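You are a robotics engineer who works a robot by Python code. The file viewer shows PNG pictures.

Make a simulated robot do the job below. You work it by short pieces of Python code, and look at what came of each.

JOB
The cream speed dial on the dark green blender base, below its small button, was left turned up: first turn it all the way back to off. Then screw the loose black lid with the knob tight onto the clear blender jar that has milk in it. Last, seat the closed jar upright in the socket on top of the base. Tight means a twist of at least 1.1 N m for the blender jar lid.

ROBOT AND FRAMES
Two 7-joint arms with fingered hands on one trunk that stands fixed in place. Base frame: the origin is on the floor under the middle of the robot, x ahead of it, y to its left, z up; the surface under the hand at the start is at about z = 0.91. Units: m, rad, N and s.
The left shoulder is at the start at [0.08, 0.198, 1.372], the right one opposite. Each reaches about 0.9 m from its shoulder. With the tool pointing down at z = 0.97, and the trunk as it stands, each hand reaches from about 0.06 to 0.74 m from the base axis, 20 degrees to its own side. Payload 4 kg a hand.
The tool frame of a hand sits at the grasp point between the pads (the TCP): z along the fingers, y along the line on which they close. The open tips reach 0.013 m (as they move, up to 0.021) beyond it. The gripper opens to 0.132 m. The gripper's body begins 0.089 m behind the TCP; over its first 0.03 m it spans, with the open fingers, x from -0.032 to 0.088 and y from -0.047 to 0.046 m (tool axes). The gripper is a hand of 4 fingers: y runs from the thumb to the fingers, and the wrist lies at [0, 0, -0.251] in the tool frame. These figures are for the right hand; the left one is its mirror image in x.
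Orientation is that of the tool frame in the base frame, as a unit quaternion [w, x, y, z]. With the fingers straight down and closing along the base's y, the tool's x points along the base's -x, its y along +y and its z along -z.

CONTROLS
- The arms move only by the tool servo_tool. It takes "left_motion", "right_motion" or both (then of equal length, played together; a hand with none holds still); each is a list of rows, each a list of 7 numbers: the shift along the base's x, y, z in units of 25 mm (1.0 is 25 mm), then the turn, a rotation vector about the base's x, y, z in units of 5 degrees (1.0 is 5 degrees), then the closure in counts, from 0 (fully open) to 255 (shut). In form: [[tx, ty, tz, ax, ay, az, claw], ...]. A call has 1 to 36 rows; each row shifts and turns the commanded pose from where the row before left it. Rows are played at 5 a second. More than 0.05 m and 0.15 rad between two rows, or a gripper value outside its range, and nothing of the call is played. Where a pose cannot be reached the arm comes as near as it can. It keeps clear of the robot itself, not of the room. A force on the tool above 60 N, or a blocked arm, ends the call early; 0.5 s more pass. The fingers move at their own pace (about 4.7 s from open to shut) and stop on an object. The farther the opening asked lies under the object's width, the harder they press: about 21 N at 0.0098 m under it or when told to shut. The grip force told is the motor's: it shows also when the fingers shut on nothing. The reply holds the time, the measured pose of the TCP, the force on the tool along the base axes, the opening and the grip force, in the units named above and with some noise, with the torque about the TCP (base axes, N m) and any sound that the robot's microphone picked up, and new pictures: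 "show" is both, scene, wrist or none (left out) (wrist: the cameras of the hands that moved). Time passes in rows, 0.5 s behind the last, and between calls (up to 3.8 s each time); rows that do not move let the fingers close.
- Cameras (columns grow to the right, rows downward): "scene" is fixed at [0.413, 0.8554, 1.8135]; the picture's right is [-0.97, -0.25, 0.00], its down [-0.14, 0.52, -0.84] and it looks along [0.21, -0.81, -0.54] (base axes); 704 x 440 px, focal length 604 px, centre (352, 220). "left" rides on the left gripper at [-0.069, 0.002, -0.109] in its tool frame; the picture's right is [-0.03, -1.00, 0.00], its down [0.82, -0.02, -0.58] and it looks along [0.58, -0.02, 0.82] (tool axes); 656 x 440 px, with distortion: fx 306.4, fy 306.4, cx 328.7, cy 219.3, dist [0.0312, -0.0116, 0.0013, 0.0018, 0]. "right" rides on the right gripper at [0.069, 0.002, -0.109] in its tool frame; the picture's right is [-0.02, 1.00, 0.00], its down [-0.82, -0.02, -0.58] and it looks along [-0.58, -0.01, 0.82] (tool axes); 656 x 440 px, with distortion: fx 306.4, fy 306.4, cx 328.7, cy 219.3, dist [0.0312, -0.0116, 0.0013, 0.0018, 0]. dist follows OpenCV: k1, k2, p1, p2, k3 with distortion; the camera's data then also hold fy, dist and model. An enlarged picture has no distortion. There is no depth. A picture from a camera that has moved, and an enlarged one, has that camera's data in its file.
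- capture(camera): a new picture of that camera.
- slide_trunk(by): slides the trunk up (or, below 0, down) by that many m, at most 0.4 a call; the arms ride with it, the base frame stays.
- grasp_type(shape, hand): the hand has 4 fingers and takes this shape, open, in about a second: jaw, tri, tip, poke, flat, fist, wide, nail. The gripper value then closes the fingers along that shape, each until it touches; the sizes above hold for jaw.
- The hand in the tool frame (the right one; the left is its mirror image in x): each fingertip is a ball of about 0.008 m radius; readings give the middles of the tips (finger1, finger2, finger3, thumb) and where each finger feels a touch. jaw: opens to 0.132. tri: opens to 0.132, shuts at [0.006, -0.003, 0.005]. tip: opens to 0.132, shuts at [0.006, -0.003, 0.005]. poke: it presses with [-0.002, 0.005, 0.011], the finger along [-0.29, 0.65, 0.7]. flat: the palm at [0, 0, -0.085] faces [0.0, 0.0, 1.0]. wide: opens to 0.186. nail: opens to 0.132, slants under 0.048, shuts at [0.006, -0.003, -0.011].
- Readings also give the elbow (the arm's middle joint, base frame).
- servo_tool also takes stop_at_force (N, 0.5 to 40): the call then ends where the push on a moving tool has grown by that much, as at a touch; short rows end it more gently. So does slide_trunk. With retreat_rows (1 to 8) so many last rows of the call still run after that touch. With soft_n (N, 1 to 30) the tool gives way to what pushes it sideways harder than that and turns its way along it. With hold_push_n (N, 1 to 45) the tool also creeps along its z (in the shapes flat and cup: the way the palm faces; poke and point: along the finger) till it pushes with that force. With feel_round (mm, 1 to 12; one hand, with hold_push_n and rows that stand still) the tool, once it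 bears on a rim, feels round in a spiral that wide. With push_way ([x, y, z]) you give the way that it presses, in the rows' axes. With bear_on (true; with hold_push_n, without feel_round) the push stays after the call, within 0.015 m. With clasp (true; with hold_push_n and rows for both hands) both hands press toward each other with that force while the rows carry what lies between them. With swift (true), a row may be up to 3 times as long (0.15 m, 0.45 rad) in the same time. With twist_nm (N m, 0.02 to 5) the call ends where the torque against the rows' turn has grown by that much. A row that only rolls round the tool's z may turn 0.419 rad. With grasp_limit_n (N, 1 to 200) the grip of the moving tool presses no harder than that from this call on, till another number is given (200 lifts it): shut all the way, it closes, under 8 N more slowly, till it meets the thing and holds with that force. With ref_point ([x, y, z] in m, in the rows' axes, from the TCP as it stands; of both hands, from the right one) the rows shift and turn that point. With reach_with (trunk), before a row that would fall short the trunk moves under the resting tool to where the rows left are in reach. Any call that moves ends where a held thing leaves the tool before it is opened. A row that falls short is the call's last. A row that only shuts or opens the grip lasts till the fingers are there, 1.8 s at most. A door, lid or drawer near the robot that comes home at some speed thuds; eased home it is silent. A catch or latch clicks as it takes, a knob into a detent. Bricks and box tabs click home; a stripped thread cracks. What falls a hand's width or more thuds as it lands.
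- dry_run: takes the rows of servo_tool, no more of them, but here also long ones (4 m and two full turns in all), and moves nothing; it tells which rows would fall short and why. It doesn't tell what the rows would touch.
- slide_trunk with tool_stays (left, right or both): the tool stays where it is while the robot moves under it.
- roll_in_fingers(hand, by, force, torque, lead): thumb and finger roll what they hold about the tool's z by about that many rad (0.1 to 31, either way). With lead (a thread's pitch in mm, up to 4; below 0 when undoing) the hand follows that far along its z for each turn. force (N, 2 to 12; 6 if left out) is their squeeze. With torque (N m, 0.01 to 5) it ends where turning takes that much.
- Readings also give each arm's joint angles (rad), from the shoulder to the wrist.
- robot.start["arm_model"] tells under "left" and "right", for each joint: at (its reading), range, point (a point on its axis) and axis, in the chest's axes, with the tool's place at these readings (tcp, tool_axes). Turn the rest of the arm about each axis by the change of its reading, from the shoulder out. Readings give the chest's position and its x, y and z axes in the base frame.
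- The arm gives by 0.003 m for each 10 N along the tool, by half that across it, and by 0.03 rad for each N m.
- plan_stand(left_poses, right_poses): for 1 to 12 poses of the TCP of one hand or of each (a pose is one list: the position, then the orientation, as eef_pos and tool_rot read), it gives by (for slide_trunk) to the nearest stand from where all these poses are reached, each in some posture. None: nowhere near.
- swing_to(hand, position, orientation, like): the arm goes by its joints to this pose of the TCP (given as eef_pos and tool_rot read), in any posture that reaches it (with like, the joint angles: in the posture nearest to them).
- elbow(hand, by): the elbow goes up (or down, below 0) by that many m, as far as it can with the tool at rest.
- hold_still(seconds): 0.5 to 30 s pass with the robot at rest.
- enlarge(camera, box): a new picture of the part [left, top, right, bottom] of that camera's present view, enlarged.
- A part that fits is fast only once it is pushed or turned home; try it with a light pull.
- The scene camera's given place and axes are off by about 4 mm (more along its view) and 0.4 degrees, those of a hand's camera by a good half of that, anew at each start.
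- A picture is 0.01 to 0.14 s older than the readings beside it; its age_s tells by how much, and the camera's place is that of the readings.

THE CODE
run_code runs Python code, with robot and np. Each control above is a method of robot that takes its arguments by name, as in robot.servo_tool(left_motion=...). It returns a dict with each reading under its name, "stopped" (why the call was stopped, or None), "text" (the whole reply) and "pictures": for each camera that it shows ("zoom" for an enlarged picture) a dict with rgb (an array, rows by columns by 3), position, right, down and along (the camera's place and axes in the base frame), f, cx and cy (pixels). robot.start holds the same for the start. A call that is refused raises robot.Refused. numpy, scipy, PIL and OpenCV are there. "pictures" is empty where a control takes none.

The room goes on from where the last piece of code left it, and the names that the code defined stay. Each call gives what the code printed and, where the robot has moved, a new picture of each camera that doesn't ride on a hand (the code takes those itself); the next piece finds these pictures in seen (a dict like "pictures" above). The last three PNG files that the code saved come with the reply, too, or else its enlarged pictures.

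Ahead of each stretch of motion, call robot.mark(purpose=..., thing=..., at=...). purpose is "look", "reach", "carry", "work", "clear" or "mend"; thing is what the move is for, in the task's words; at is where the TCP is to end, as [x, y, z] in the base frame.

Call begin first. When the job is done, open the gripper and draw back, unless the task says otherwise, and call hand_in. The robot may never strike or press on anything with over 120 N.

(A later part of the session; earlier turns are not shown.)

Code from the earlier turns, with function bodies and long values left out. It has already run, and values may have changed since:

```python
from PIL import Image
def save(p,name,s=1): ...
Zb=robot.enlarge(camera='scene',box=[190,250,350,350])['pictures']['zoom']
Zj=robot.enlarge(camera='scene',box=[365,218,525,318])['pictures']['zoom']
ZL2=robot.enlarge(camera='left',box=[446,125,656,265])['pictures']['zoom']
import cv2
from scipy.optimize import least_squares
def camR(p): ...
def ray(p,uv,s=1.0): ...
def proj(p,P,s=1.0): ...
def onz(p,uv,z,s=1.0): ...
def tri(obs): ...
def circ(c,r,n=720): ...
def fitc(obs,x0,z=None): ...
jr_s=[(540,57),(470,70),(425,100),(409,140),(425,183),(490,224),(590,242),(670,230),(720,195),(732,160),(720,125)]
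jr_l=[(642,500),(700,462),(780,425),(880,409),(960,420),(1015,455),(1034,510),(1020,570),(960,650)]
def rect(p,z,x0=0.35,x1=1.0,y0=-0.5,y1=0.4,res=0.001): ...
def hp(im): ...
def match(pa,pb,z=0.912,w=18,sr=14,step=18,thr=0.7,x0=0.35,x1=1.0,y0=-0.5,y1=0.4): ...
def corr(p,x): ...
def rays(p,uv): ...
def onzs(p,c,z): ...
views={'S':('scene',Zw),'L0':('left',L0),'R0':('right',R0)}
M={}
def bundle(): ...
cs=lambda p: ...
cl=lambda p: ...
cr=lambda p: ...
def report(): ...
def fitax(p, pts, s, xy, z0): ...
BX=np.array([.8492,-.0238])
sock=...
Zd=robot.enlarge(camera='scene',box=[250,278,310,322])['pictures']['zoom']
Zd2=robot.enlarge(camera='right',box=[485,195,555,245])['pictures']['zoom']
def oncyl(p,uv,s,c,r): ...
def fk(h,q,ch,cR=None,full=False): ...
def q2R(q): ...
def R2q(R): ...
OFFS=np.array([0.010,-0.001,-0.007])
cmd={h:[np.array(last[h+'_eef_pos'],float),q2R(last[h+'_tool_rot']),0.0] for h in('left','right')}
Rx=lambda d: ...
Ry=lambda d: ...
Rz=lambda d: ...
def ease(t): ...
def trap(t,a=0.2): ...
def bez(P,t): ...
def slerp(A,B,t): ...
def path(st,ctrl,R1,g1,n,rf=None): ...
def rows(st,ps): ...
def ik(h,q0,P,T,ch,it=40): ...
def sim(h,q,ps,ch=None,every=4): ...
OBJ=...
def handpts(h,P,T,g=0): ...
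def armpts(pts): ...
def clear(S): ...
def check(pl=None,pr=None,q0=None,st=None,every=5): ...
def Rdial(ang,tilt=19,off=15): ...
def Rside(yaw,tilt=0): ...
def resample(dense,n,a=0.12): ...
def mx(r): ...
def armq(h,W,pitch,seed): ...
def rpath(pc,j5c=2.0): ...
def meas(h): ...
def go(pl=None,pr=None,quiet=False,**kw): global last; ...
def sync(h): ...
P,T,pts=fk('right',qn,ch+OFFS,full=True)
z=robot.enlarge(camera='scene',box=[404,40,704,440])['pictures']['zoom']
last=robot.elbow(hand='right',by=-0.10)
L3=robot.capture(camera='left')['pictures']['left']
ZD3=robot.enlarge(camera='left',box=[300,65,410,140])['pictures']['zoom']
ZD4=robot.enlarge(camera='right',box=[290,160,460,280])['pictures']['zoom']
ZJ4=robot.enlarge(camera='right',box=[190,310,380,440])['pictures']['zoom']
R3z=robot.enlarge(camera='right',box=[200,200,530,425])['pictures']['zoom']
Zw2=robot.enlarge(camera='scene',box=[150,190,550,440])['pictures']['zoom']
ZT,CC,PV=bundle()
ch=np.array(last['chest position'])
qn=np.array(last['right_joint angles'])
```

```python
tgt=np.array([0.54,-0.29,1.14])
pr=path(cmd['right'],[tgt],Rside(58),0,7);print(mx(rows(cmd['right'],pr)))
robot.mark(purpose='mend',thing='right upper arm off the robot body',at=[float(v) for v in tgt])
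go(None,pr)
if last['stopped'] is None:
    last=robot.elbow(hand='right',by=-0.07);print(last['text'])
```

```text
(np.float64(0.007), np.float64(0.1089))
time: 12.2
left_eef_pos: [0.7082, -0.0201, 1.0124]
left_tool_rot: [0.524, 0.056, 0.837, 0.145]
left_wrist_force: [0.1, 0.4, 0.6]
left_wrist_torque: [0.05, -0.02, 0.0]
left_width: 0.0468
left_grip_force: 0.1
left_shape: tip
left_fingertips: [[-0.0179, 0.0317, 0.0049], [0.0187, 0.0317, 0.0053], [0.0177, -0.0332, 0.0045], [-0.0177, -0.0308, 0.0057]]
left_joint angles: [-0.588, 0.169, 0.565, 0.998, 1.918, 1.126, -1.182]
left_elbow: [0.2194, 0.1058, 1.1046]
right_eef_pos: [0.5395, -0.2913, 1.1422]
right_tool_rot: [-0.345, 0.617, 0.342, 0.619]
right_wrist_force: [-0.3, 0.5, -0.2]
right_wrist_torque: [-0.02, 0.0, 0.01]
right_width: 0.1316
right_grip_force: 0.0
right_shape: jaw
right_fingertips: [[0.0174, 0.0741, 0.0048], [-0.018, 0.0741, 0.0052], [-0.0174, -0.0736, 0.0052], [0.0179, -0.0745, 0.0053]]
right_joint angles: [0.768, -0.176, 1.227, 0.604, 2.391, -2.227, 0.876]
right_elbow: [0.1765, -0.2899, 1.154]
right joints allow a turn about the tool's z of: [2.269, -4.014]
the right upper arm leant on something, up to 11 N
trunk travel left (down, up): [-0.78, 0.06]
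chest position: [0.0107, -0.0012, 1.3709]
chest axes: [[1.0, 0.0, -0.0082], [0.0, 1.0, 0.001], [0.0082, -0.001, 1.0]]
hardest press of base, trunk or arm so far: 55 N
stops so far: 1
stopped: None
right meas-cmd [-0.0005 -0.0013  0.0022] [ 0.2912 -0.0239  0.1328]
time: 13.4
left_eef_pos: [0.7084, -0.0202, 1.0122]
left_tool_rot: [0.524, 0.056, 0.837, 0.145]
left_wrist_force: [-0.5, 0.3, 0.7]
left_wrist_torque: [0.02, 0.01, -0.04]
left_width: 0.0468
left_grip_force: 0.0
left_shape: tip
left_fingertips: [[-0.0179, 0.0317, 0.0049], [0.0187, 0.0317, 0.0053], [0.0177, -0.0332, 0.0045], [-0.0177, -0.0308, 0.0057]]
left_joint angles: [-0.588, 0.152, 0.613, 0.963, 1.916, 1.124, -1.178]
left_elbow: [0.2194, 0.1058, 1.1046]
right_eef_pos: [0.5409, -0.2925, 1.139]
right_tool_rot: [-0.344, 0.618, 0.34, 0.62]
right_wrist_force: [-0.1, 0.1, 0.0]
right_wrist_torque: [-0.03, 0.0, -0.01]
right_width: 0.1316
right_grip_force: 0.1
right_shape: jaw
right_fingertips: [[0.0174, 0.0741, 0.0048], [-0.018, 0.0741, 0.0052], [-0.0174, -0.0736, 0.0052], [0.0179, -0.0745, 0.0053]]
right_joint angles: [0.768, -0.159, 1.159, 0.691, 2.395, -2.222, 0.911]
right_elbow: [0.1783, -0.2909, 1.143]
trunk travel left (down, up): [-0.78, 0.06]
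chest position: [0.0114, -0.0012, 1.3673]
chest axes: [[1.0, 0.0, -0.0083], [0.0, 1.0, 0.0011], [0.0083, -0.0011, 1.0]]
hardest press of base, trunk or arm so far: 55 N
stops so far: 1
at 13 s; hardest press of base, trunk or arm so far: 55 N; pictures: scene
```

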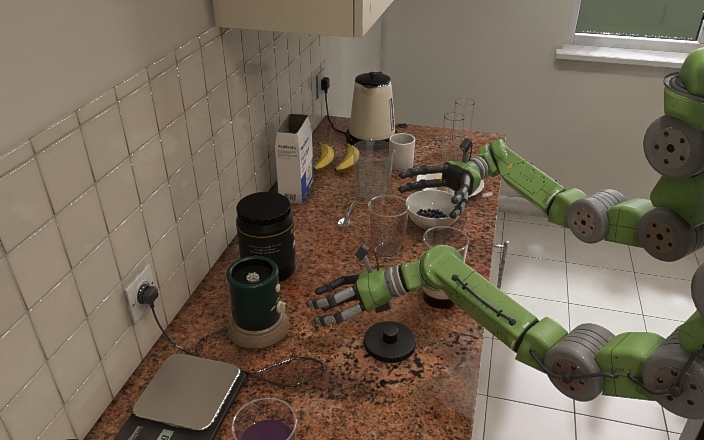

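```python
cv=lambda p,n:corr(p,CC[views[n][0]]+PV.get(n,0))
a=tri([(cs(Zd),(652,414),1.6),(cv(Zd2,'R0'),(540,477),1.6),(cv(ZD3,'L3'),(540,432),1.6),(cv(ZD4,'R3'),(373,468),1.6)])
b=tri([(cs(Zd),(648,466),1.6),(cv(Zd2,'R0'),(526,412),1.6),(cv(ZD3,'L3'),(526,516),1.6),(cv(ZD4,'R3'),(375,488),1.6)])
print(a,b,sep='\n')
def onx(p,uv,x,s=1.6):
    o,d=ray(p,uv,s);return o+d*(x-o[0])/d[0]
D3=cv(ZD3,'L3');xf=(a[0][0]+b[0][0])/2+0.0003
for n,uv in dict(mtop=(540,432),mbot=(526,516),top=(542,408),bot=(501,650),l=(481,520),r=(567,530)).items():print(n,onx(D3,uv,xf))
for x in(xf+.008,xf+.009,xf+.010,xf+.011):
    pts=np.array([onx(D3,uv,x) for uv in[(349,445),(380,510),(440,555),(600,558),(660,520),(703,450),(530,293),(420,330),(640,330)]])
    r=least_squares(lambda c:np.hypot(pts[:,1]-c[0],pts[:,2]-c[1])-c[2],[-.024,.98,.014]);print(round(x,4),r.x,onx(D3,(546,312),x))
report()
print('socket',fitc([(cs(Zb),sock,1.6),(cv(ZD4,'R3'),[(251,195),(275,155),(330,112),(400,81),(470,70),(503,82),(480,118),(420,160),(350,192),(285,207)],1.6)],[.85,-.024,.04,1.065]))
jr_r=[(130,605),(200,500),(300,385),(400,303),(520,243),(650,217),(760,238),(840,305),(890,410),(903,520)]
print('jar rim',fitc([(cs(Zj),jr_s,1.6),(cv(ZL2,'L0'),jr_l,1.6),(cv(ZJ4,'R3'),jr_r,1.6)],[.487,-.223,.05,1.075]))
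for n,uv in dict(OFF=(224,270),LOW=(455,145),HIGH=(795,158)).items():print(n,oncyl(D3,uv,1.6,BX,.0525))
P,T=meas('left');L4=robot.capture(camera='left')['pictures']['left']
im=cv2.resize(L4['rgb'],None,fx=2,fy=2,interpolation=cv2.INTER_CUBIC)
for t in last['left_fingertips']:
    W=P+T@np.array(t);c=cl(L4);u=proj(c,W,2)[0];r=2*306.4*.008/((W-c['position'])@c['along']);cv2.circle(im,(int(u[0]),int(u[1])),int(r),(0,255,0),1)
Image.fromarray(im).save('a.png')
```

```text
(array([ 0.7874, -0.0273,  0.9915]), [np.float64(0.00014405863863237956), np.float64(0.00018664927824631737), np.float64(0.000175729785477095), np.float64(0.000350587806737578)])
(array([ 0.7872, -0.0247,  0.9848]), [np.float64(5.6228918829128245e-05), np.float64(0.00016633292708024495), np.float64(3.7938203443406607e-05), np.float64(0.00014014842111544591)])
mtop [ 0.7876 -0.027   0.9913]
mbot [ 0.7876 -0.0247  0.9845]
top [ 0.7876 -0.0276  0.9932]
bot [ 0.7876 -0.0204  0.9728]
l [ 0.7876 -0.0217  0.9848]
r [ 0.7876 -0.0271  0.9827]
0.7956 [-0.0242  0.9838  0.012 ] [ 0.7956 -0.0278  0.9939]
0.7966 [-0.024   0.9829  0.012 ] [ 0.7966 -0.0276  0.9931]
0.7976 [-0.0238  0.982   0.0121] [ 0.7976 -0.0274  0.9923]
0.7986 [-0.0236  0.9811  0.0122] [ 0.7986 -0.0272  0.9915]
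lid top (array([ 0.5702, -0.0491,  0.0531,  0.9268]), np.float64(0.0005535309888214333))
knob top (array([-202.626 , -149.9826,  252.7507,    1.4261]), np.float64(0.0040641302803272805))
jar rim (array([ 0.4894, -0.2244,  0.0494,  1.0746]), np.float64(0.0008112876970715591))
milk (array([ 0.4895, -0.2241,  0.0416,  0.9678]), np.float64(0.0006700393638686375))
base foot (array([ 0.8531, -0.0238,  0.0662,  0.9159]), np.float64(0.0005410645488637293))
berry (array([ 0.7169, -0.1438,  0.9153]), [np.float64(0.0003662479210556637), np.float64(0.0003662479210557248)])
socket (array([ 0.8523, -0.0228,  0.0428,  1.0675]), np.float64(0.002041863835286002))
jar rim (array([ 0.4892, -0.2253,  0.0494,  1.0743]), np.float64(0.000696861657869475))
OFF (array([ 0.7995, -0.0069,  0.9989]), np.float64(18.75832322247339))
LOW (array([ 0.7967, -0.0246,  1.0066]), np.float64(-0.887011424109052))
HIGH (array([ 0.8009, -0.0445,  0.9977]), np.float64(-23.19970753360534))
at 13 s; hardest press of base, trunk or arm so far: 55 N; pictures: a.png
```

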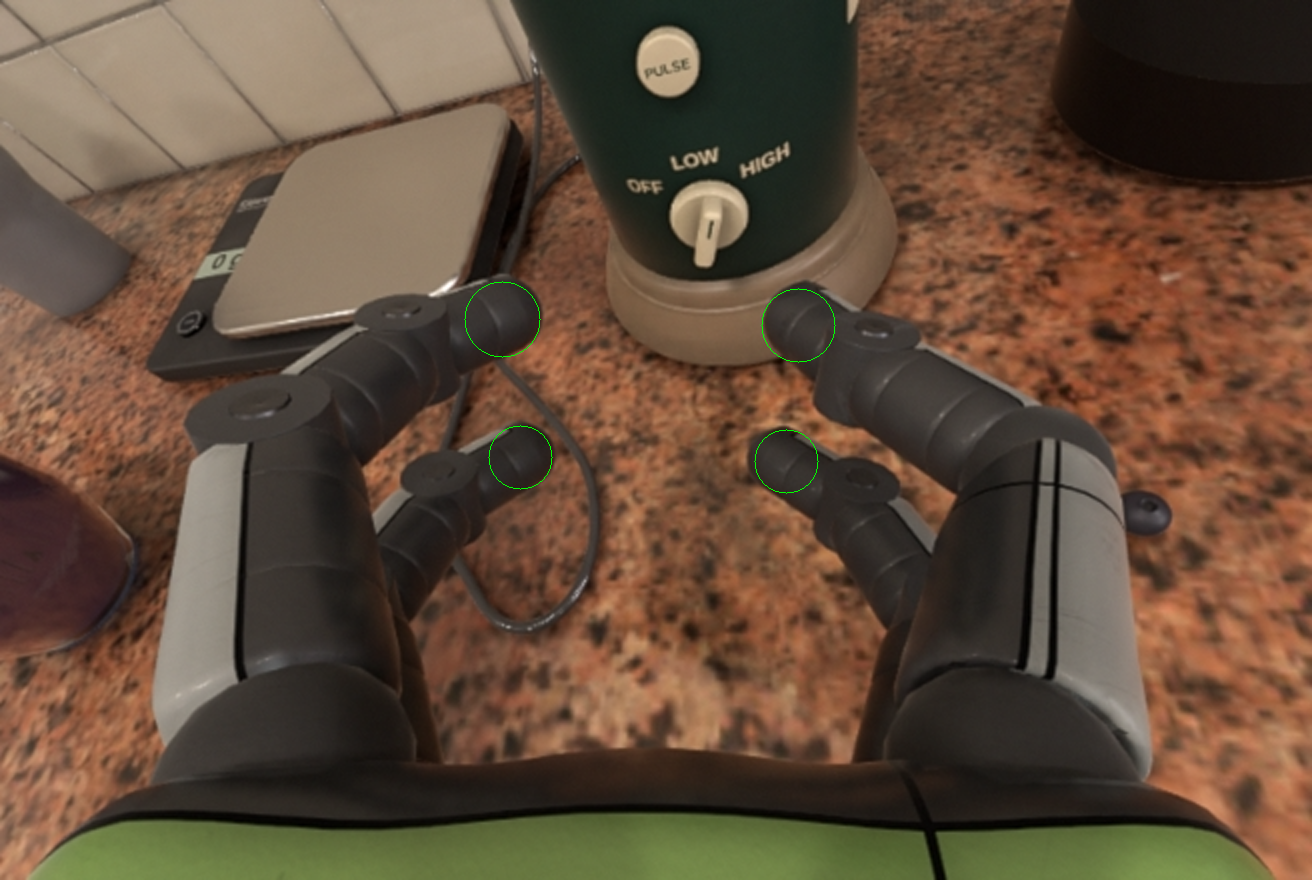

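```python
BX=np.array([.8528,-.0238]);JX=np.array([.4893,-.2250]);LX=np.array([.5702,-.0491])
OBJ.update({'jar':(JX,.05,1.075),'lid':(LX,.055,.928),'knob':(LX,.017,.95),'base':(BX,.054,1.066),'foot':(BX,.064,.935)})
DC=np.array([.7886,-.024,.983]);TIP=np.array([-0.018,0,0.005])
sync('left')
def dpose(ang,g,dx=0,tilt=24,off=15):
    R=Rdial(ang,tilt,off);return [DC+[dx,0,0]-R@TIP,R,g]
for tilt,off in((24,15),(24,22),(21,18)):
    a=dpose(19.5,226,-0.006,tilt,off)
    pl=path(cmd['left'],[a[0]+[-0.03,0,0.004],a[0]],a[1],226,10)
    tr=[dpose(x,255,0,tilt,off) for x in np.linspace(19.5,-65,15)]
    print(tilt,off);check(pl+tr,None,every=5);print(robot.dry_run(left_motion=rows(cmd['left'],pl+tr))['text'][:250])
```

```text
24 15
l 4 [-0.56  0.32  0.46  0.81  1.83  1.01 -1.01] err 0.000 [ 0.74  -0.02   0.982] el [0.25 0.09 1.11]
l 9 [-0.54  0.53  0.28  0.65  1.69  0.93 -0.81] err 0.000 [ 0.771 -0.02   0.969] el [0.29 0.08 1.12]
l 14 [-0.48  0.43  0.35  0.76  2.03  0.77 -0.67] err 0.000 [ 0.777 -0.026  0.969] el [0.28 0.1  1.11]
l 19 [-0.4   0.33  0.39  0.87  2.48  0.55 -0.5 ] err 0.000 [ 0.777 -0.033  0.972] el [0.27 0.12 1.1 ]
l 24 [-0.33  0.19  0.96  0.14  2.86 -0.01 -0.11] err 0.000 [ 0.777 -0.038  0.978] el [0.28 0.13 1.16]
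{'l-jar': (0.045, 3), 'l-lid': (0.031, 8), 'l-knob': (0.028, 5), 'l-base': (0.0, 24), 'l-foot': (0.01, 10), 'l-top': (0.026, 8)}
every row is in reach
left fingertips at the last pose, as now bent (base frame): [[0.784, -0.01, 0.956], [0.77, -0.04, 0.942], [0.777, -0.068, 0.999], [0.791, -0.037, 1.011]]
24 22
l 4 [-0.57  0.34  0.43  0.8   1.78  1.03 -0.96] err 0.000 [ 0.741 -0.02   0.982] el [0.26 0.09 1.11]
l 9 [-0.56  0.59  0.21  0.61  1.59  0.97 -0.71] err 0.000 [ 0.771 -0.02   0.969] el [0.29 0.07 1.13]
l 14 [-0.5   0.48  0.31  0.74  1.93  0.82 -0.58] err 0.000 [ 0.777 -0.026  0.968] el [0.28 0.09 1.12]
l 19 [-0.42  0.36  0.37  0.86  2.37  0.62 -0.42] err 0.000 [ 0.777 -0.034  0.972] el [0.27 0.11 1.1 ]
l 24 [-0.34  0.21  0.67  0.6   2.86  0.25 -0.23] err 0.000 [ 0.777 -0.038  0.978] el [0.26 0.13 1.12]
{'l-jar': (0.037, 6), 'l-lid': (0.027, 8), 'l-knob': (0.026, 5), 'l-base': (0.0, 10), 'l-foot': (0.009, 10), 'l-top': (0.025, 8)}
every row is in reach
left fingertips at the last pose, as now bent (base frame): [[0.783, -0.01, 0.956], [0.769, -0.041, 0.943], [0.779, -0.068, 0.999], [0.792, -0.037, 1.011]]
21 18
l 4 [-0.56  0.32  0.44  0.82  1.8   0.98 -0.96] err 0.000 [ 0.741 -0.02   0.981] el [0.25 0.09 1.1 ]
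l 9 [-0.54  0.53  0.24  0.66  1.61  0.89 -0.71] err 0.000 [ 0.772 -0.02   0.968] el [0.28 0.08 1.12]
l 14 [-0.49  0.45  0.3   0.77  1.91  0.74 -0.54] err 0.000 [ 0.778 -0.026  0.968] el [0.28 0.1  1.11]
l 19 [-0.42  0.36  0.33  0.87  2.3   0.53 -0.32] err 0.000 [ 0.778 -0.033  0.971] el [0.26 0.12 1.1 ]
l 24 [-0.35  0.32  0.31  0.9   2.72  0.26 -0.1 ] err 0.000 [ 0.778 -0.038  0.977] el [0.26 0.13 1.09]
{'l-jar': (0.046, 3), 'l-lid': (0.024, 8), 'l-knob': (0.025, 5), 'l-base': (0.0, 23), 'l-foot': (0.008, 11), 'l-top': (0.025, 8)}
every row is in reach
left fingertips at the last pose, as now bent (base frame): [[0.784, -0.01, 0.956], [0.772, -0.041, 0.942], [0.779, -0.069, 0.999], [0.791, -0.037, 1.011]]
at 13 s; hardest press of base, trunk or arm so far: 55 N; pictures: scene
```

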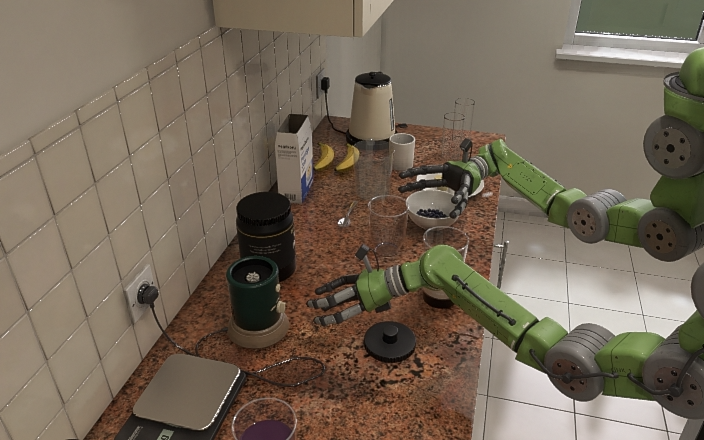

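```python
def dpose(ang,g,dx=0,tilt=21,off=15):
    R=Rdial(ang,tilt,off);return [DC+[dx,0,0]-R@TIP,R,g]
a=dpose(19.5,226,-0.005)
pl=path(cmd['left'],[a[0]+[-0.03,0,0.004],a[0]],a[1],226,10)
for p in pl:p[2]=226
robot.mark(purpose='reach',thing='cream speed dial',at=[float(v) for v in dpose(19.5,226)[0]])
go(pl)
def tips(h):
    P,T=meas(h);return P+np.array(last[h+'_fingertips'])@T.T
print(tips('left'))
L5=robot.capture(camera='left')['pictures']['left'];save(L5,'L5.png',1.6)
ZD5=robot.enlarge(camera='left',box=[240,80,420,200])['pictures']['zoom'];save(ZD5,'ZD5.png',1.6)
z=robot.enlarge(camera='scene',box=[250,278,330,333])['pictures']['zoom'];save(z,'z.png',1.4)
```

```text
time: 16.4
left_eef_pos: [0.7704, -0.0188, 0.9704]
left_tool_rot: [0.571, 0.061, 0.801, 0.17]
left_wrist_force: [-0.5, 0.0, 0.1]
left_wrist_torque: [-0.03, 0.03, 0.02]
left_width: 0.0147
left_grip_force: 0.2
left_shape: tip
left_fingertips: [[-0.0177, 0.0163, 0.0053], [0.0173, 0.0163, 0.0055], [0.0173, -0.0153, 0.0044], [-0.0186, -0.0153, 0.0058]]
left_joint angles: [-0.538, 0.513, 0.243, 0.679, 1.62, 0.869, -0.703]
left_elbow: [0.2716, 0.0823, 1.1243]
right_eef_pos: [0.5409, -0.2924, 1.1391]
right_tool_rot: [-0.344, 0.618, 0.341, 0.619]
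right_wrist_force: [0.4, 0.3, 0.1]
right_wrist_torque: [-0.01, 0.03, 0.0]
right_width: 0.1316
right_grip_force: 0.1
right_shape: jaw
right_fingertips: [[0.0174, 0.0741, 0.0048], [-0.018, 0.0741, 0.0052], [-0.0174, -0.0736, 0.0052], [0.0179, -0.0745, 0.0053]]
right_joint angles: [0.768, -0.159, 1.161, 0.691, 2.395, -2.222, 0.911]
right_elbow: [0.1783, -0.2909, 1.143]
left joints allow a turn about the tool's z of: [2.618, -3.665]
trunk travel left (down, up): [-0.777, 0.063]
chest position: [0.0117, -0.0011, 1.3673]
chest axes: [[1.0, 0.0, -0.0084], [0.0, 1.0, 0.0011], [0.0084, -0.0011, 1.0]]
hardest press of base, trunk or arm so far: 55 N
stops so far: 1
stopped: None
left meas-cmd [-0.0023  0.0009  0.0019] [-0.3333 -0.3811  0.0826]
[[ 0.7798 -0.0077  0.9903]
 [ 0.7681  0.0026  0.9589]
 [ 0.7701 -0.0272  0.9484]
 [ 0.7836 -0.0374  0.9801]]
at 16 s; hardest press of base, trunk or arm so far: 55 N; pictures: scene, L5.png, ZD5.png, z.png
```

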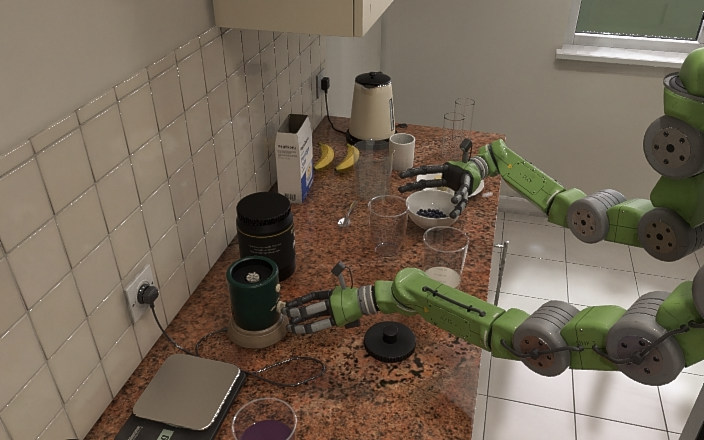

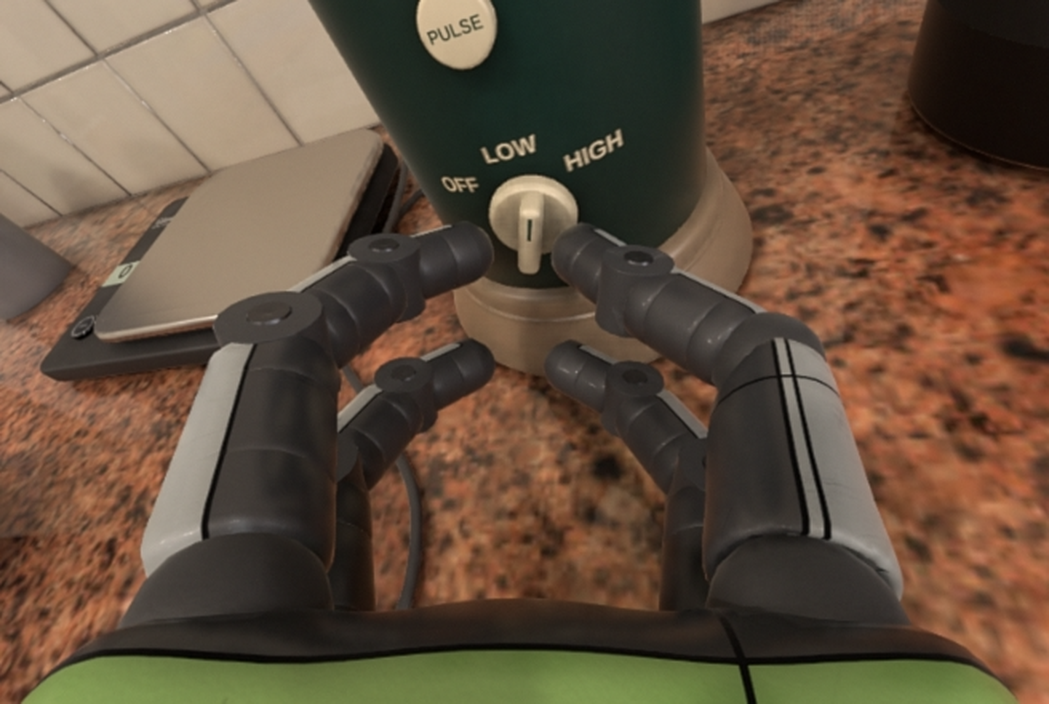

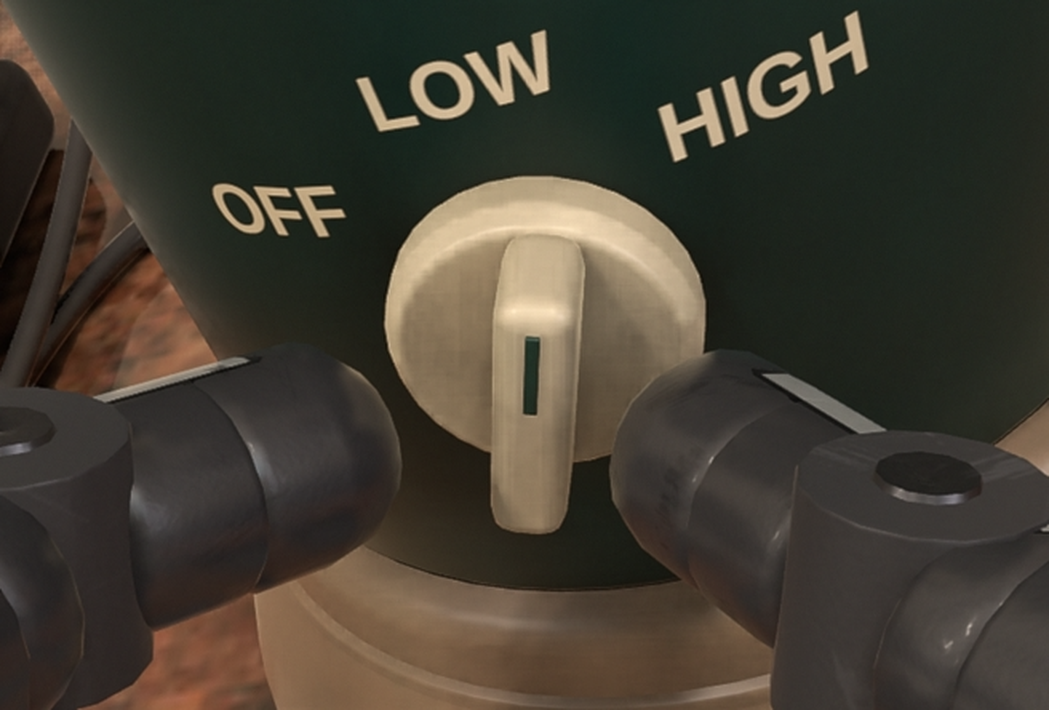

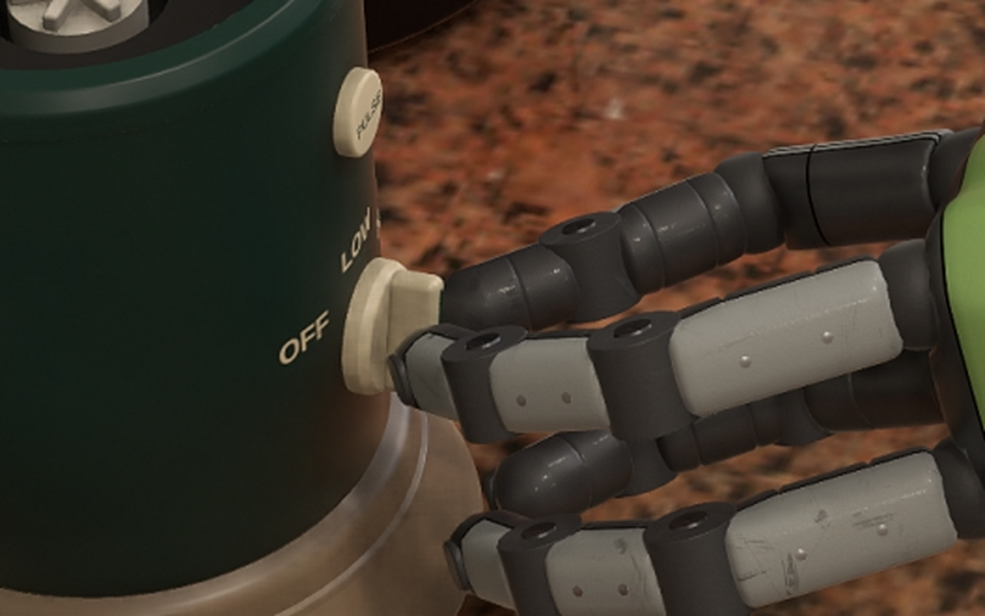

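```python
D5=cl(ZD5)
print(tri([(D5,(532,337),1.6),(cv(ZD4,'R3'),(373,468),1.6),(cs(Zd),(652,414),1.6),(D3,(540,432),1.6)]))
pl=[dpose(19.5,226,dx) for dx in(-.0035,-.0022,-.0012,-.0005,0,0)]
go(pl,stop_at_force=2.0)
print(tips('left'))
ZD6=robot.enlarge(camera='left',box=[240,80,420,200])['pictures']['zoom'];save(ZD6,'ZD6.png',1.6)
```

```text
(array([ 0.7874, -0.0271,  0.9916]), [np.float64(0.00019050380290884744), np.float64(0.00035216054324652184), np.float64(0.000201924108788465), np.float64(0.00011784904067679359)])
time: 17.7
left_eef_pos: [0.7757, -0.0182, 0.9695]
left_tool_rot: [0.571, 0.061, 0.801, 0.171]
left_wrist_force: [0.0, 0.4, -0.6]
left_wrist_torque: [-0.01, 0.04, -0.01]
left_width: 0.0147
left_grip_force: 0.1
left_shape: tip
left_fingertips: [[-0.0177, 0.0163, 0.0053], [0.0173, 0.0163, 0.0055], [0.0173, -0.0153, 0.0044], [-0.0186, -0.0153, 0.0058]]
left_joint angles: [-0.531, 0.538, 0.225, 0.66, 1.609, 0.86, -0.684]
left_elbow: [0.2758, 0.0841, 1.1275]
right_eef_pos: [0.5409, -0.2924, 1.139]
right_tool_rot: [-0.344, 0.618, 0.341, 0.62]
right_wrist_force: [-0.3, -0.3, 0.8]
right_wrist_torque: [0.0, -0.02, 0.0]
right_width: 0.1316
right_grip_force: 0.0
right_shape: jaw
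right_fingertips: [[0.0174, 0.0741, 0.0048], [-0.018, 0.0741, 0.0052], [-0.0174, -0.0736, 0.0052], [0.0179, -0.0745, 0.0053]]
right_joint angles: [0.768, -0.161, 1.161, 0.691, 2.395, -2.222, 0.911]
right_elbow: [0.1783, -0.2909, 1.143]
left joints allow a turn about the tool's z of: [2.618, -3.665]
trunk travel left (down, up): [-0.777, 0.063]
chest position: [0.0117, -0.0012, 1.3673]
chest axes: [[1.0, 0.0, -0.0085], [0.0, 1.0, 0.0011], [0.0085, -0.0011, 1.0]]
hardest press of base, trunk or arm so far: 55 N
stops so far: 1
stopped: None
left meas-cmd [-0.002   0.0015  0.001 ] [-0.2414 -0.3884  0.1476]
[[ 0.7851 -0.0071  0.9894]
 [ 0.7734  0.0032  0.958 ]
 [ 0.7754 -0.0265  0.9475]
 [ 0.789  -0.0368  0.9792]]
at 18 s; hardest press of base, trunk or arm so far: 55 N; pictures: scene, ZD6.png
```

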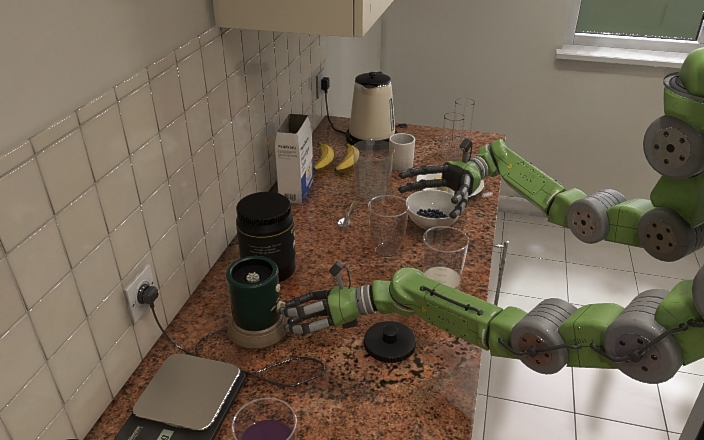

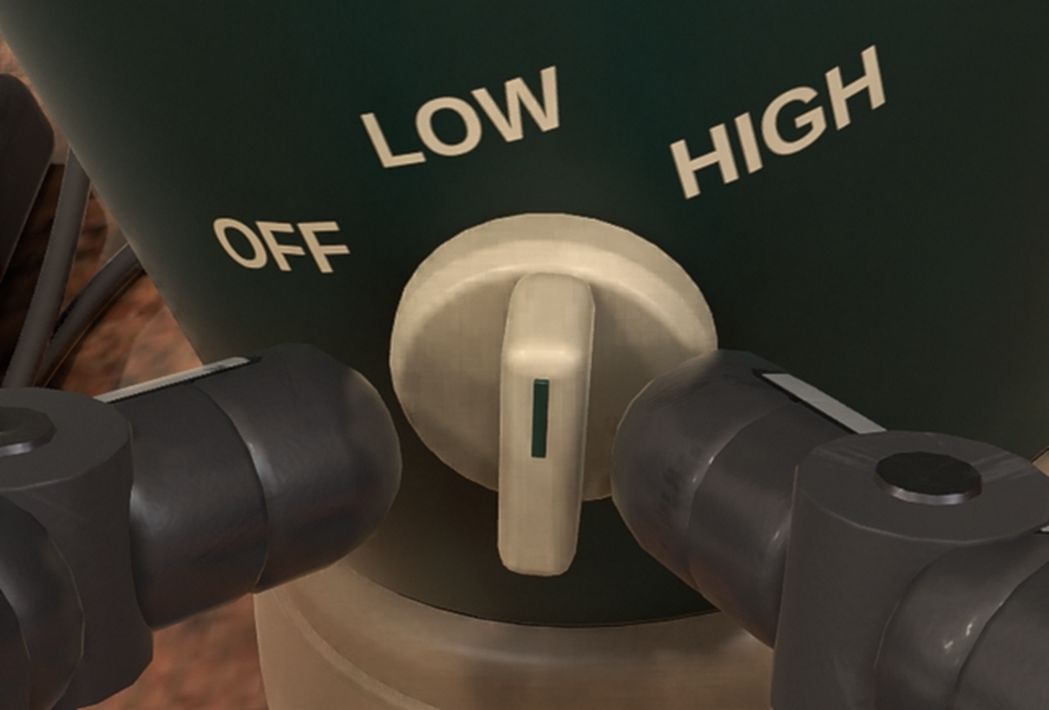

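```python
cmd['left'][0]=meas('left')[0]+[0,0.0005,0]
pl=[dpose(19.5,g,-0.0005) for g in(232,245,255,255,255,255)]
go(pl,grasp_limit_n=14)
print(tips('left'))
ZD7=robot.enlarge(camera='left',box=[240,80,420,200])['pictures']['zoom'];save(ZD7,'ZD7.png',1.6)
z=robot.enlarge(camera='scene',box=[250,278,330,333])['pictures']['zoom'];save(z,'z.png',1.4)
```

```text
time: 19.4
left_eef_pos: [0.776, -0.0215, 0.9687]
left_tool_rot: [0.571, 0.06, 0.801, 0.172]
left_wrist_force: [-3.7, 1.1, 1.1]
left_mean force: [-2.93, 0.25, 0.83]
left_wrist_torque: [-0.01, -0.06, 0.02]
left_width: 0.0085
left_grip_force: 13.0
left_shape: tip
left_fingertips: [[-0.0181, 0.0086, 0.0033], [0.0176, 0.0066, 0.0027], [0.0174, -0.0054, 0.0017], [-0.0186, -0.0072, 0.0031]]
left_touch: [[-0.0189, 0.0036, 0.0048], -, -, [-0.0187, -0.0021, 0.0054]]
left_joint angles: [-0.536, 0.56, 0.208, 0.642, 1.593, 0.86, -0.663]
left_elbow: [0.2772, 0.0791, 1.1295]
right_eef_pos: [0.5405, -0.2923, 1.1392]
right_tool_rot: [-0.344, 0.618, 0.341, 0.62]
right_wrist_force: [0.0, 1.0, 0.6]
right_mean force: [-0.05, 0.22, 0.12]
right_wrist_torque: [-0.01, 0.01, 0.02]
right_width: 0.1316
right_grip_force: 0.1
right_shape: jaw
right_fingertips: [[0.0174, 0.0741, 0.0048], [-0.018, 0.0741, 0.0052], [-0.0174, -0.0736, 0.0052], [0.0179, -0.0745, 0.0053]]
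right_joint angles: [0.766, -0.159, 1.159, 0.691, 2.395, -2.22, 0.909]
right_elbow: [0.1783, -0.2909, 1.143]
left joints allow a turn about the tool's z of: [2.618, -3.665]
trunk travel left (down, up): [-0.777, 0.063]
chest position: [0.0098, -0.0019, 1.3688]
chest axes: [[1.0, 0.0, -0.0078], [0.0, 1.0, 0.001], [0.0078, -0.001, 1.0]]
hardest press of base, trunk or arm so far: 55 N
stops so far: 1
stopped: None
left meas-cmd [-0.0012 -0.0018  0.0002] [-0.2145 -0.4153  0.3046]
[[ 0.7844 -0.0181  0.9869]
 [ 0.7719 -0.0096  0.9545]
 [ 0.7722 -0.0211  0.9508]
 [ 0.786  -0.033   0.9819]]
at 19 s; hardest press of base, trunk or arm so far: 55 N; pictures: scene, ZD7.png, z.png
```

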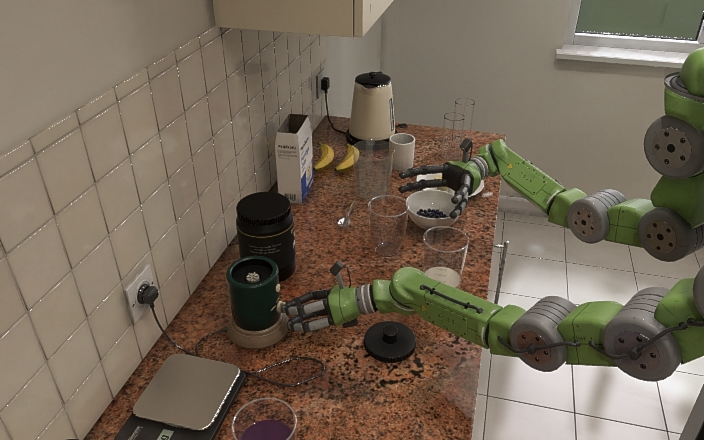

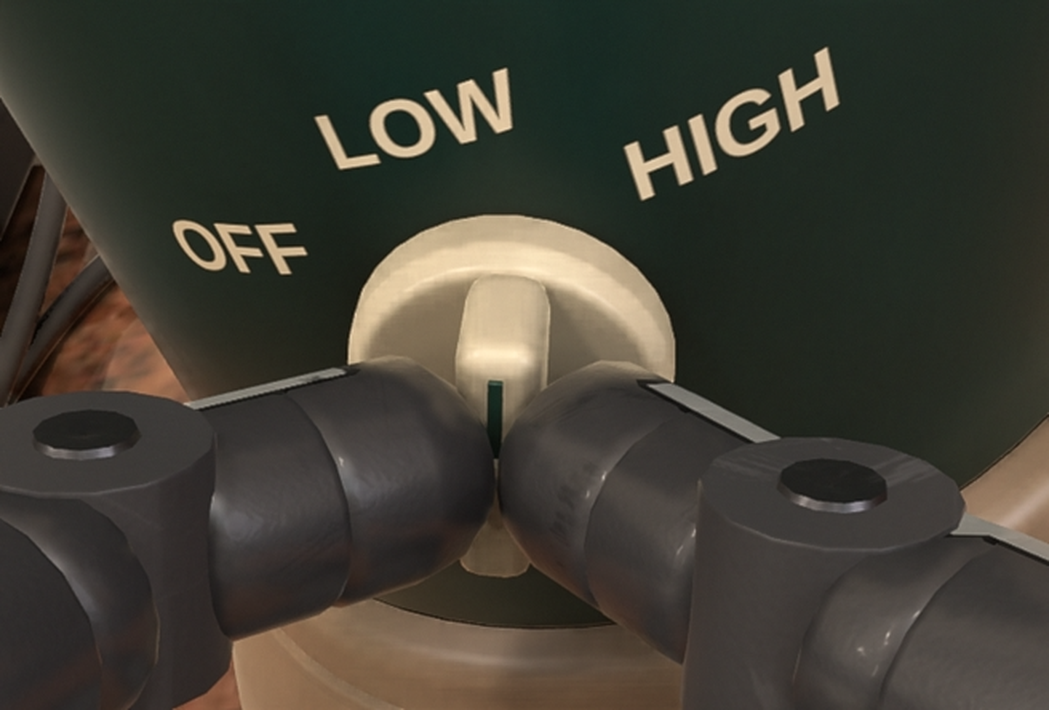

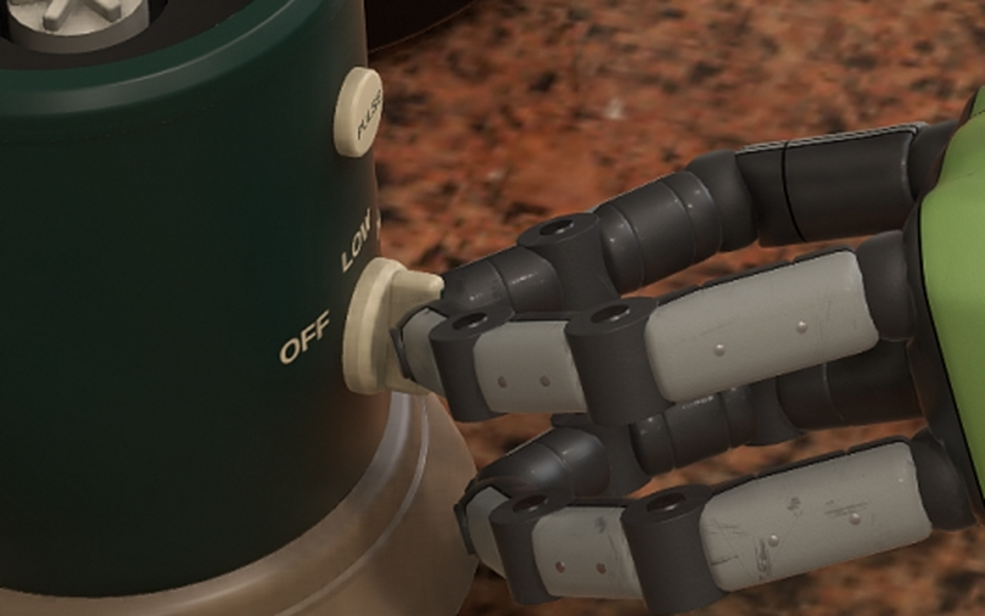

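```python
ang=[19.5+(-58-19.5)*float(trap(np.array(i/18))) for i in range(1,19)]
pl=[dpose(x,255,-0.0005+min(1,(i+1)/4)*0.001) for i,x in enumerate(ang)]
robot.mark(purpose='work',thing='cream speed dial',at=[float(v) for v in pl[-1][0]])
go(pl,twist_nm=0.25)
print(tips('left'))
ZD8=robot.enlarge(camera='left',box=[240,80,420,200])['pictures']['zoom'];save(ZD8,'ZD8.png',1.6)
z=robot.enlarge(camera='scene',box=[250,278,330,333])['pictures']['zoom'];save(z,'z.png',1.4)
```

```text
time: 23.5
left_eef_pos: [0.7749, -0.0375, 0.9768]
left_tool_rot: [0.484, -0.307, 0.732, -0.368]
left_wrist_force: [-5.7, 1.9, 1.5]
left_wrist_torque: [0.01, -0.08, 0.04]
left_width: 0.0064
left_grip_force: 4.7
left_shape: tip
left_fingertips: [[-0.0179, 0.0093, 0.004], [0.0179, 0.0063, 0.0042], [0.0185, -0.0062, 0.0036], [-0.0178, -0.0081, 0.0042]]
left_touch: [[-0.0186, 0.0029, 0.005], -, -, [-0.0199, -0.005, 0.0082]]
left_joint angles: [-0.367, 0.318, 0.328, 0.876, 2.58, 0.274, -0.084]
left_elbow: [0.2485, 0.1327, 1.0955]
right_eef_pos: [0.5396, -0.2914, 1.1414]
right_tool_rot: [-0.345, 0.617, 0.341, 0.62]
right_wrist_force: [-0.2, 0.2, 0.6]
right_wrist_torque: [0.02, 0.03, 0.0]
right_width: 0.1316
right_grip_force: 0.1
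right_shape: jaw
right_fingertips: [[0.0174, 0.0741, 0.0048], [-0.018, 0.0741, 0.0052], [-0.0174, -0.0736, 0.0052], [0.0179, -0.0745, 0.0053]]
right_joint angles: [0.766, -0.157, 1.157, 0.689, 2.393, -2.22, 0.909]
right_elbow: [0.1783, -0.2909, 1.143]
left joints allow a turn about the tool's z of: [4.712, -3.142]
trunk travel left (down, up): [-0.777, 0.063]
chest position: [0.0104, -0.0002, 1.3682]
chest axes: [[1.0, 0.0001, -0.0071], [-0.0001, 1.0, 0.0005], [0.0071, -0.0005, 1.0]]
heard: click, click
hardest press of base, trunk or arm so far: 55 N
stops so far: 1
stopped: None
left meas-cmd [-0.0033 -0.0002  0.0012] [-0.055  -0.0861  0.1853]
[[ 0.7839 -0.019   0.9766]
 [ 0.7721 -0.0495  0.9618]
 [ 0.7725 -0.0566  0.9721]
 [ 0.7857 -0.0285  0.9911]]
at 23 s; hardest press of base, trunk or arm so far: 55 N; pictures: scene, ZD8.png, z.png
```

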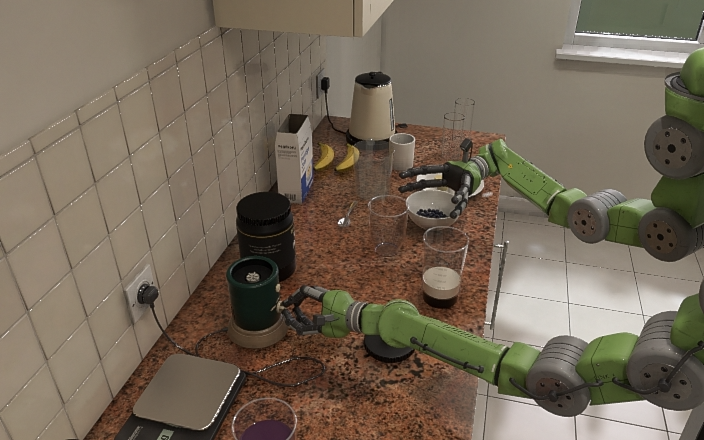

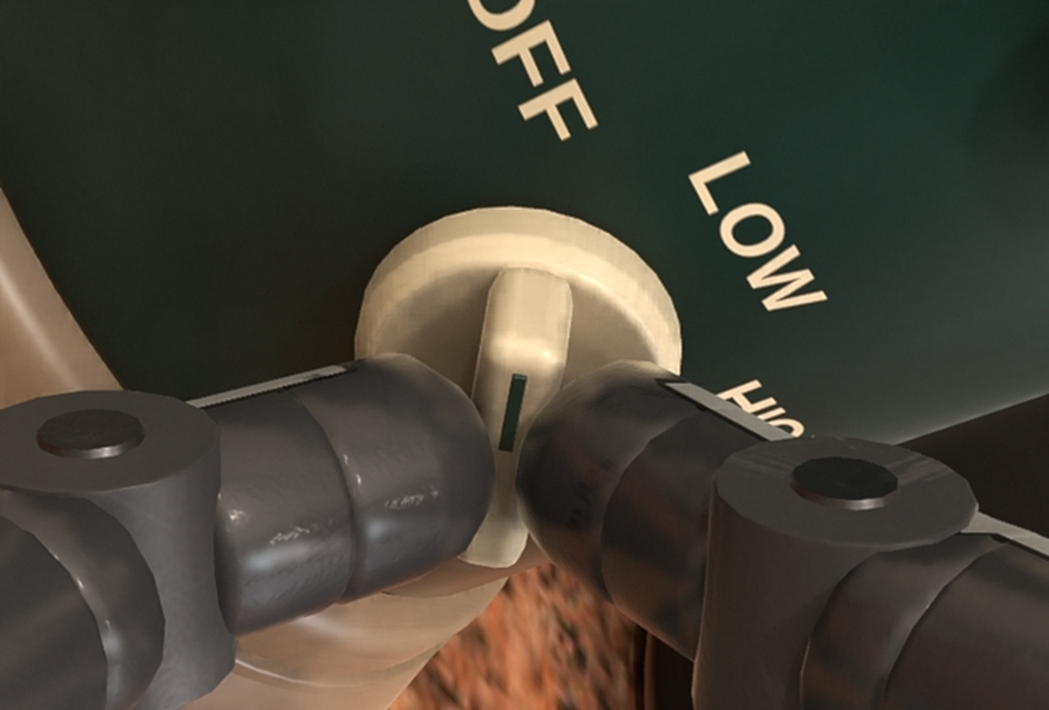

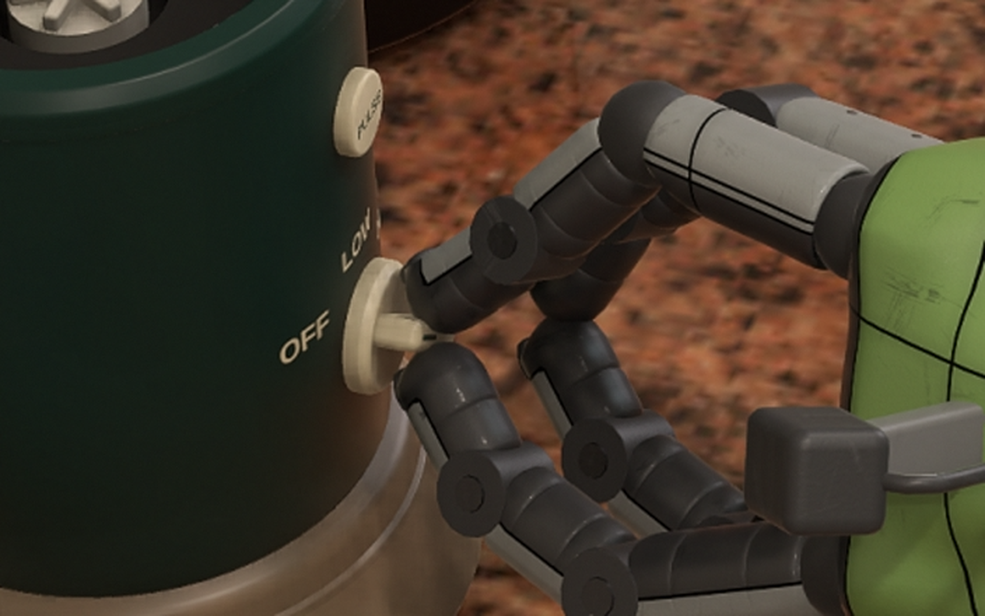

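```python
D8=cl(ZD8)
a=onx(D8,(519,375),.7873);b=onx(D8,(506,451),.7873);d=a-b;print(a,b,'pointer',np.degrees(np.arctan2(-d[1],d[2])))
a=onx(D5,(532,337),.7873);b=onx(D5,(530,414),.7873);d=a-b;print('before',np.degrees(np.arctan2(-d[1],d[2])))
# unwrap the base's front
def unwrap(p,name):
    us=np.arange(.04,-.04,-.0001);zs=np.arange(1.02,.97,-.0001);U,Z=np.meshgrid(us,zs);r=.0522
    P=np.c_[BX[0]-r*np.cos(U.ravel()/r),BX[1]+r*np.sin(U.ravel()/r),Z.ravel()];uv=proj(p,P).astype('f4')
    im=cv2.remap(p['rgb'],uv[:,0].reshape(U.shape),uv[:,1].reshape(U.shape),cv2.INTER_LINEAR)
    for A in(-60,-50,-40,0,40,50,60):cv2.line(im,(402,370),(int(402+330*np.sin(np.radians(A))),int(370-330*np.cos(np.radians(A)))),(255,0,0),1)
    Image.fromarray(im).save(name)
unwrap(D3,'a.png')
L8=robot.capture(camera='left')['pictures']['left'];save(L8,'L8.png',1.6)
R8=robot.capture(camera='right')['pictures']['right'];save(R8,'R8.png',1.6)
```

```text
[ 0.7873 -0.0173  0.9881] [ 0.7873 -0.0229  0.9836] pointer -50.93318571969243
before 19.681537703688107
at 23 s; hardest press of base, trunk or arm so far: 55 N; pictures: a.png, L8.png, R8.png
```

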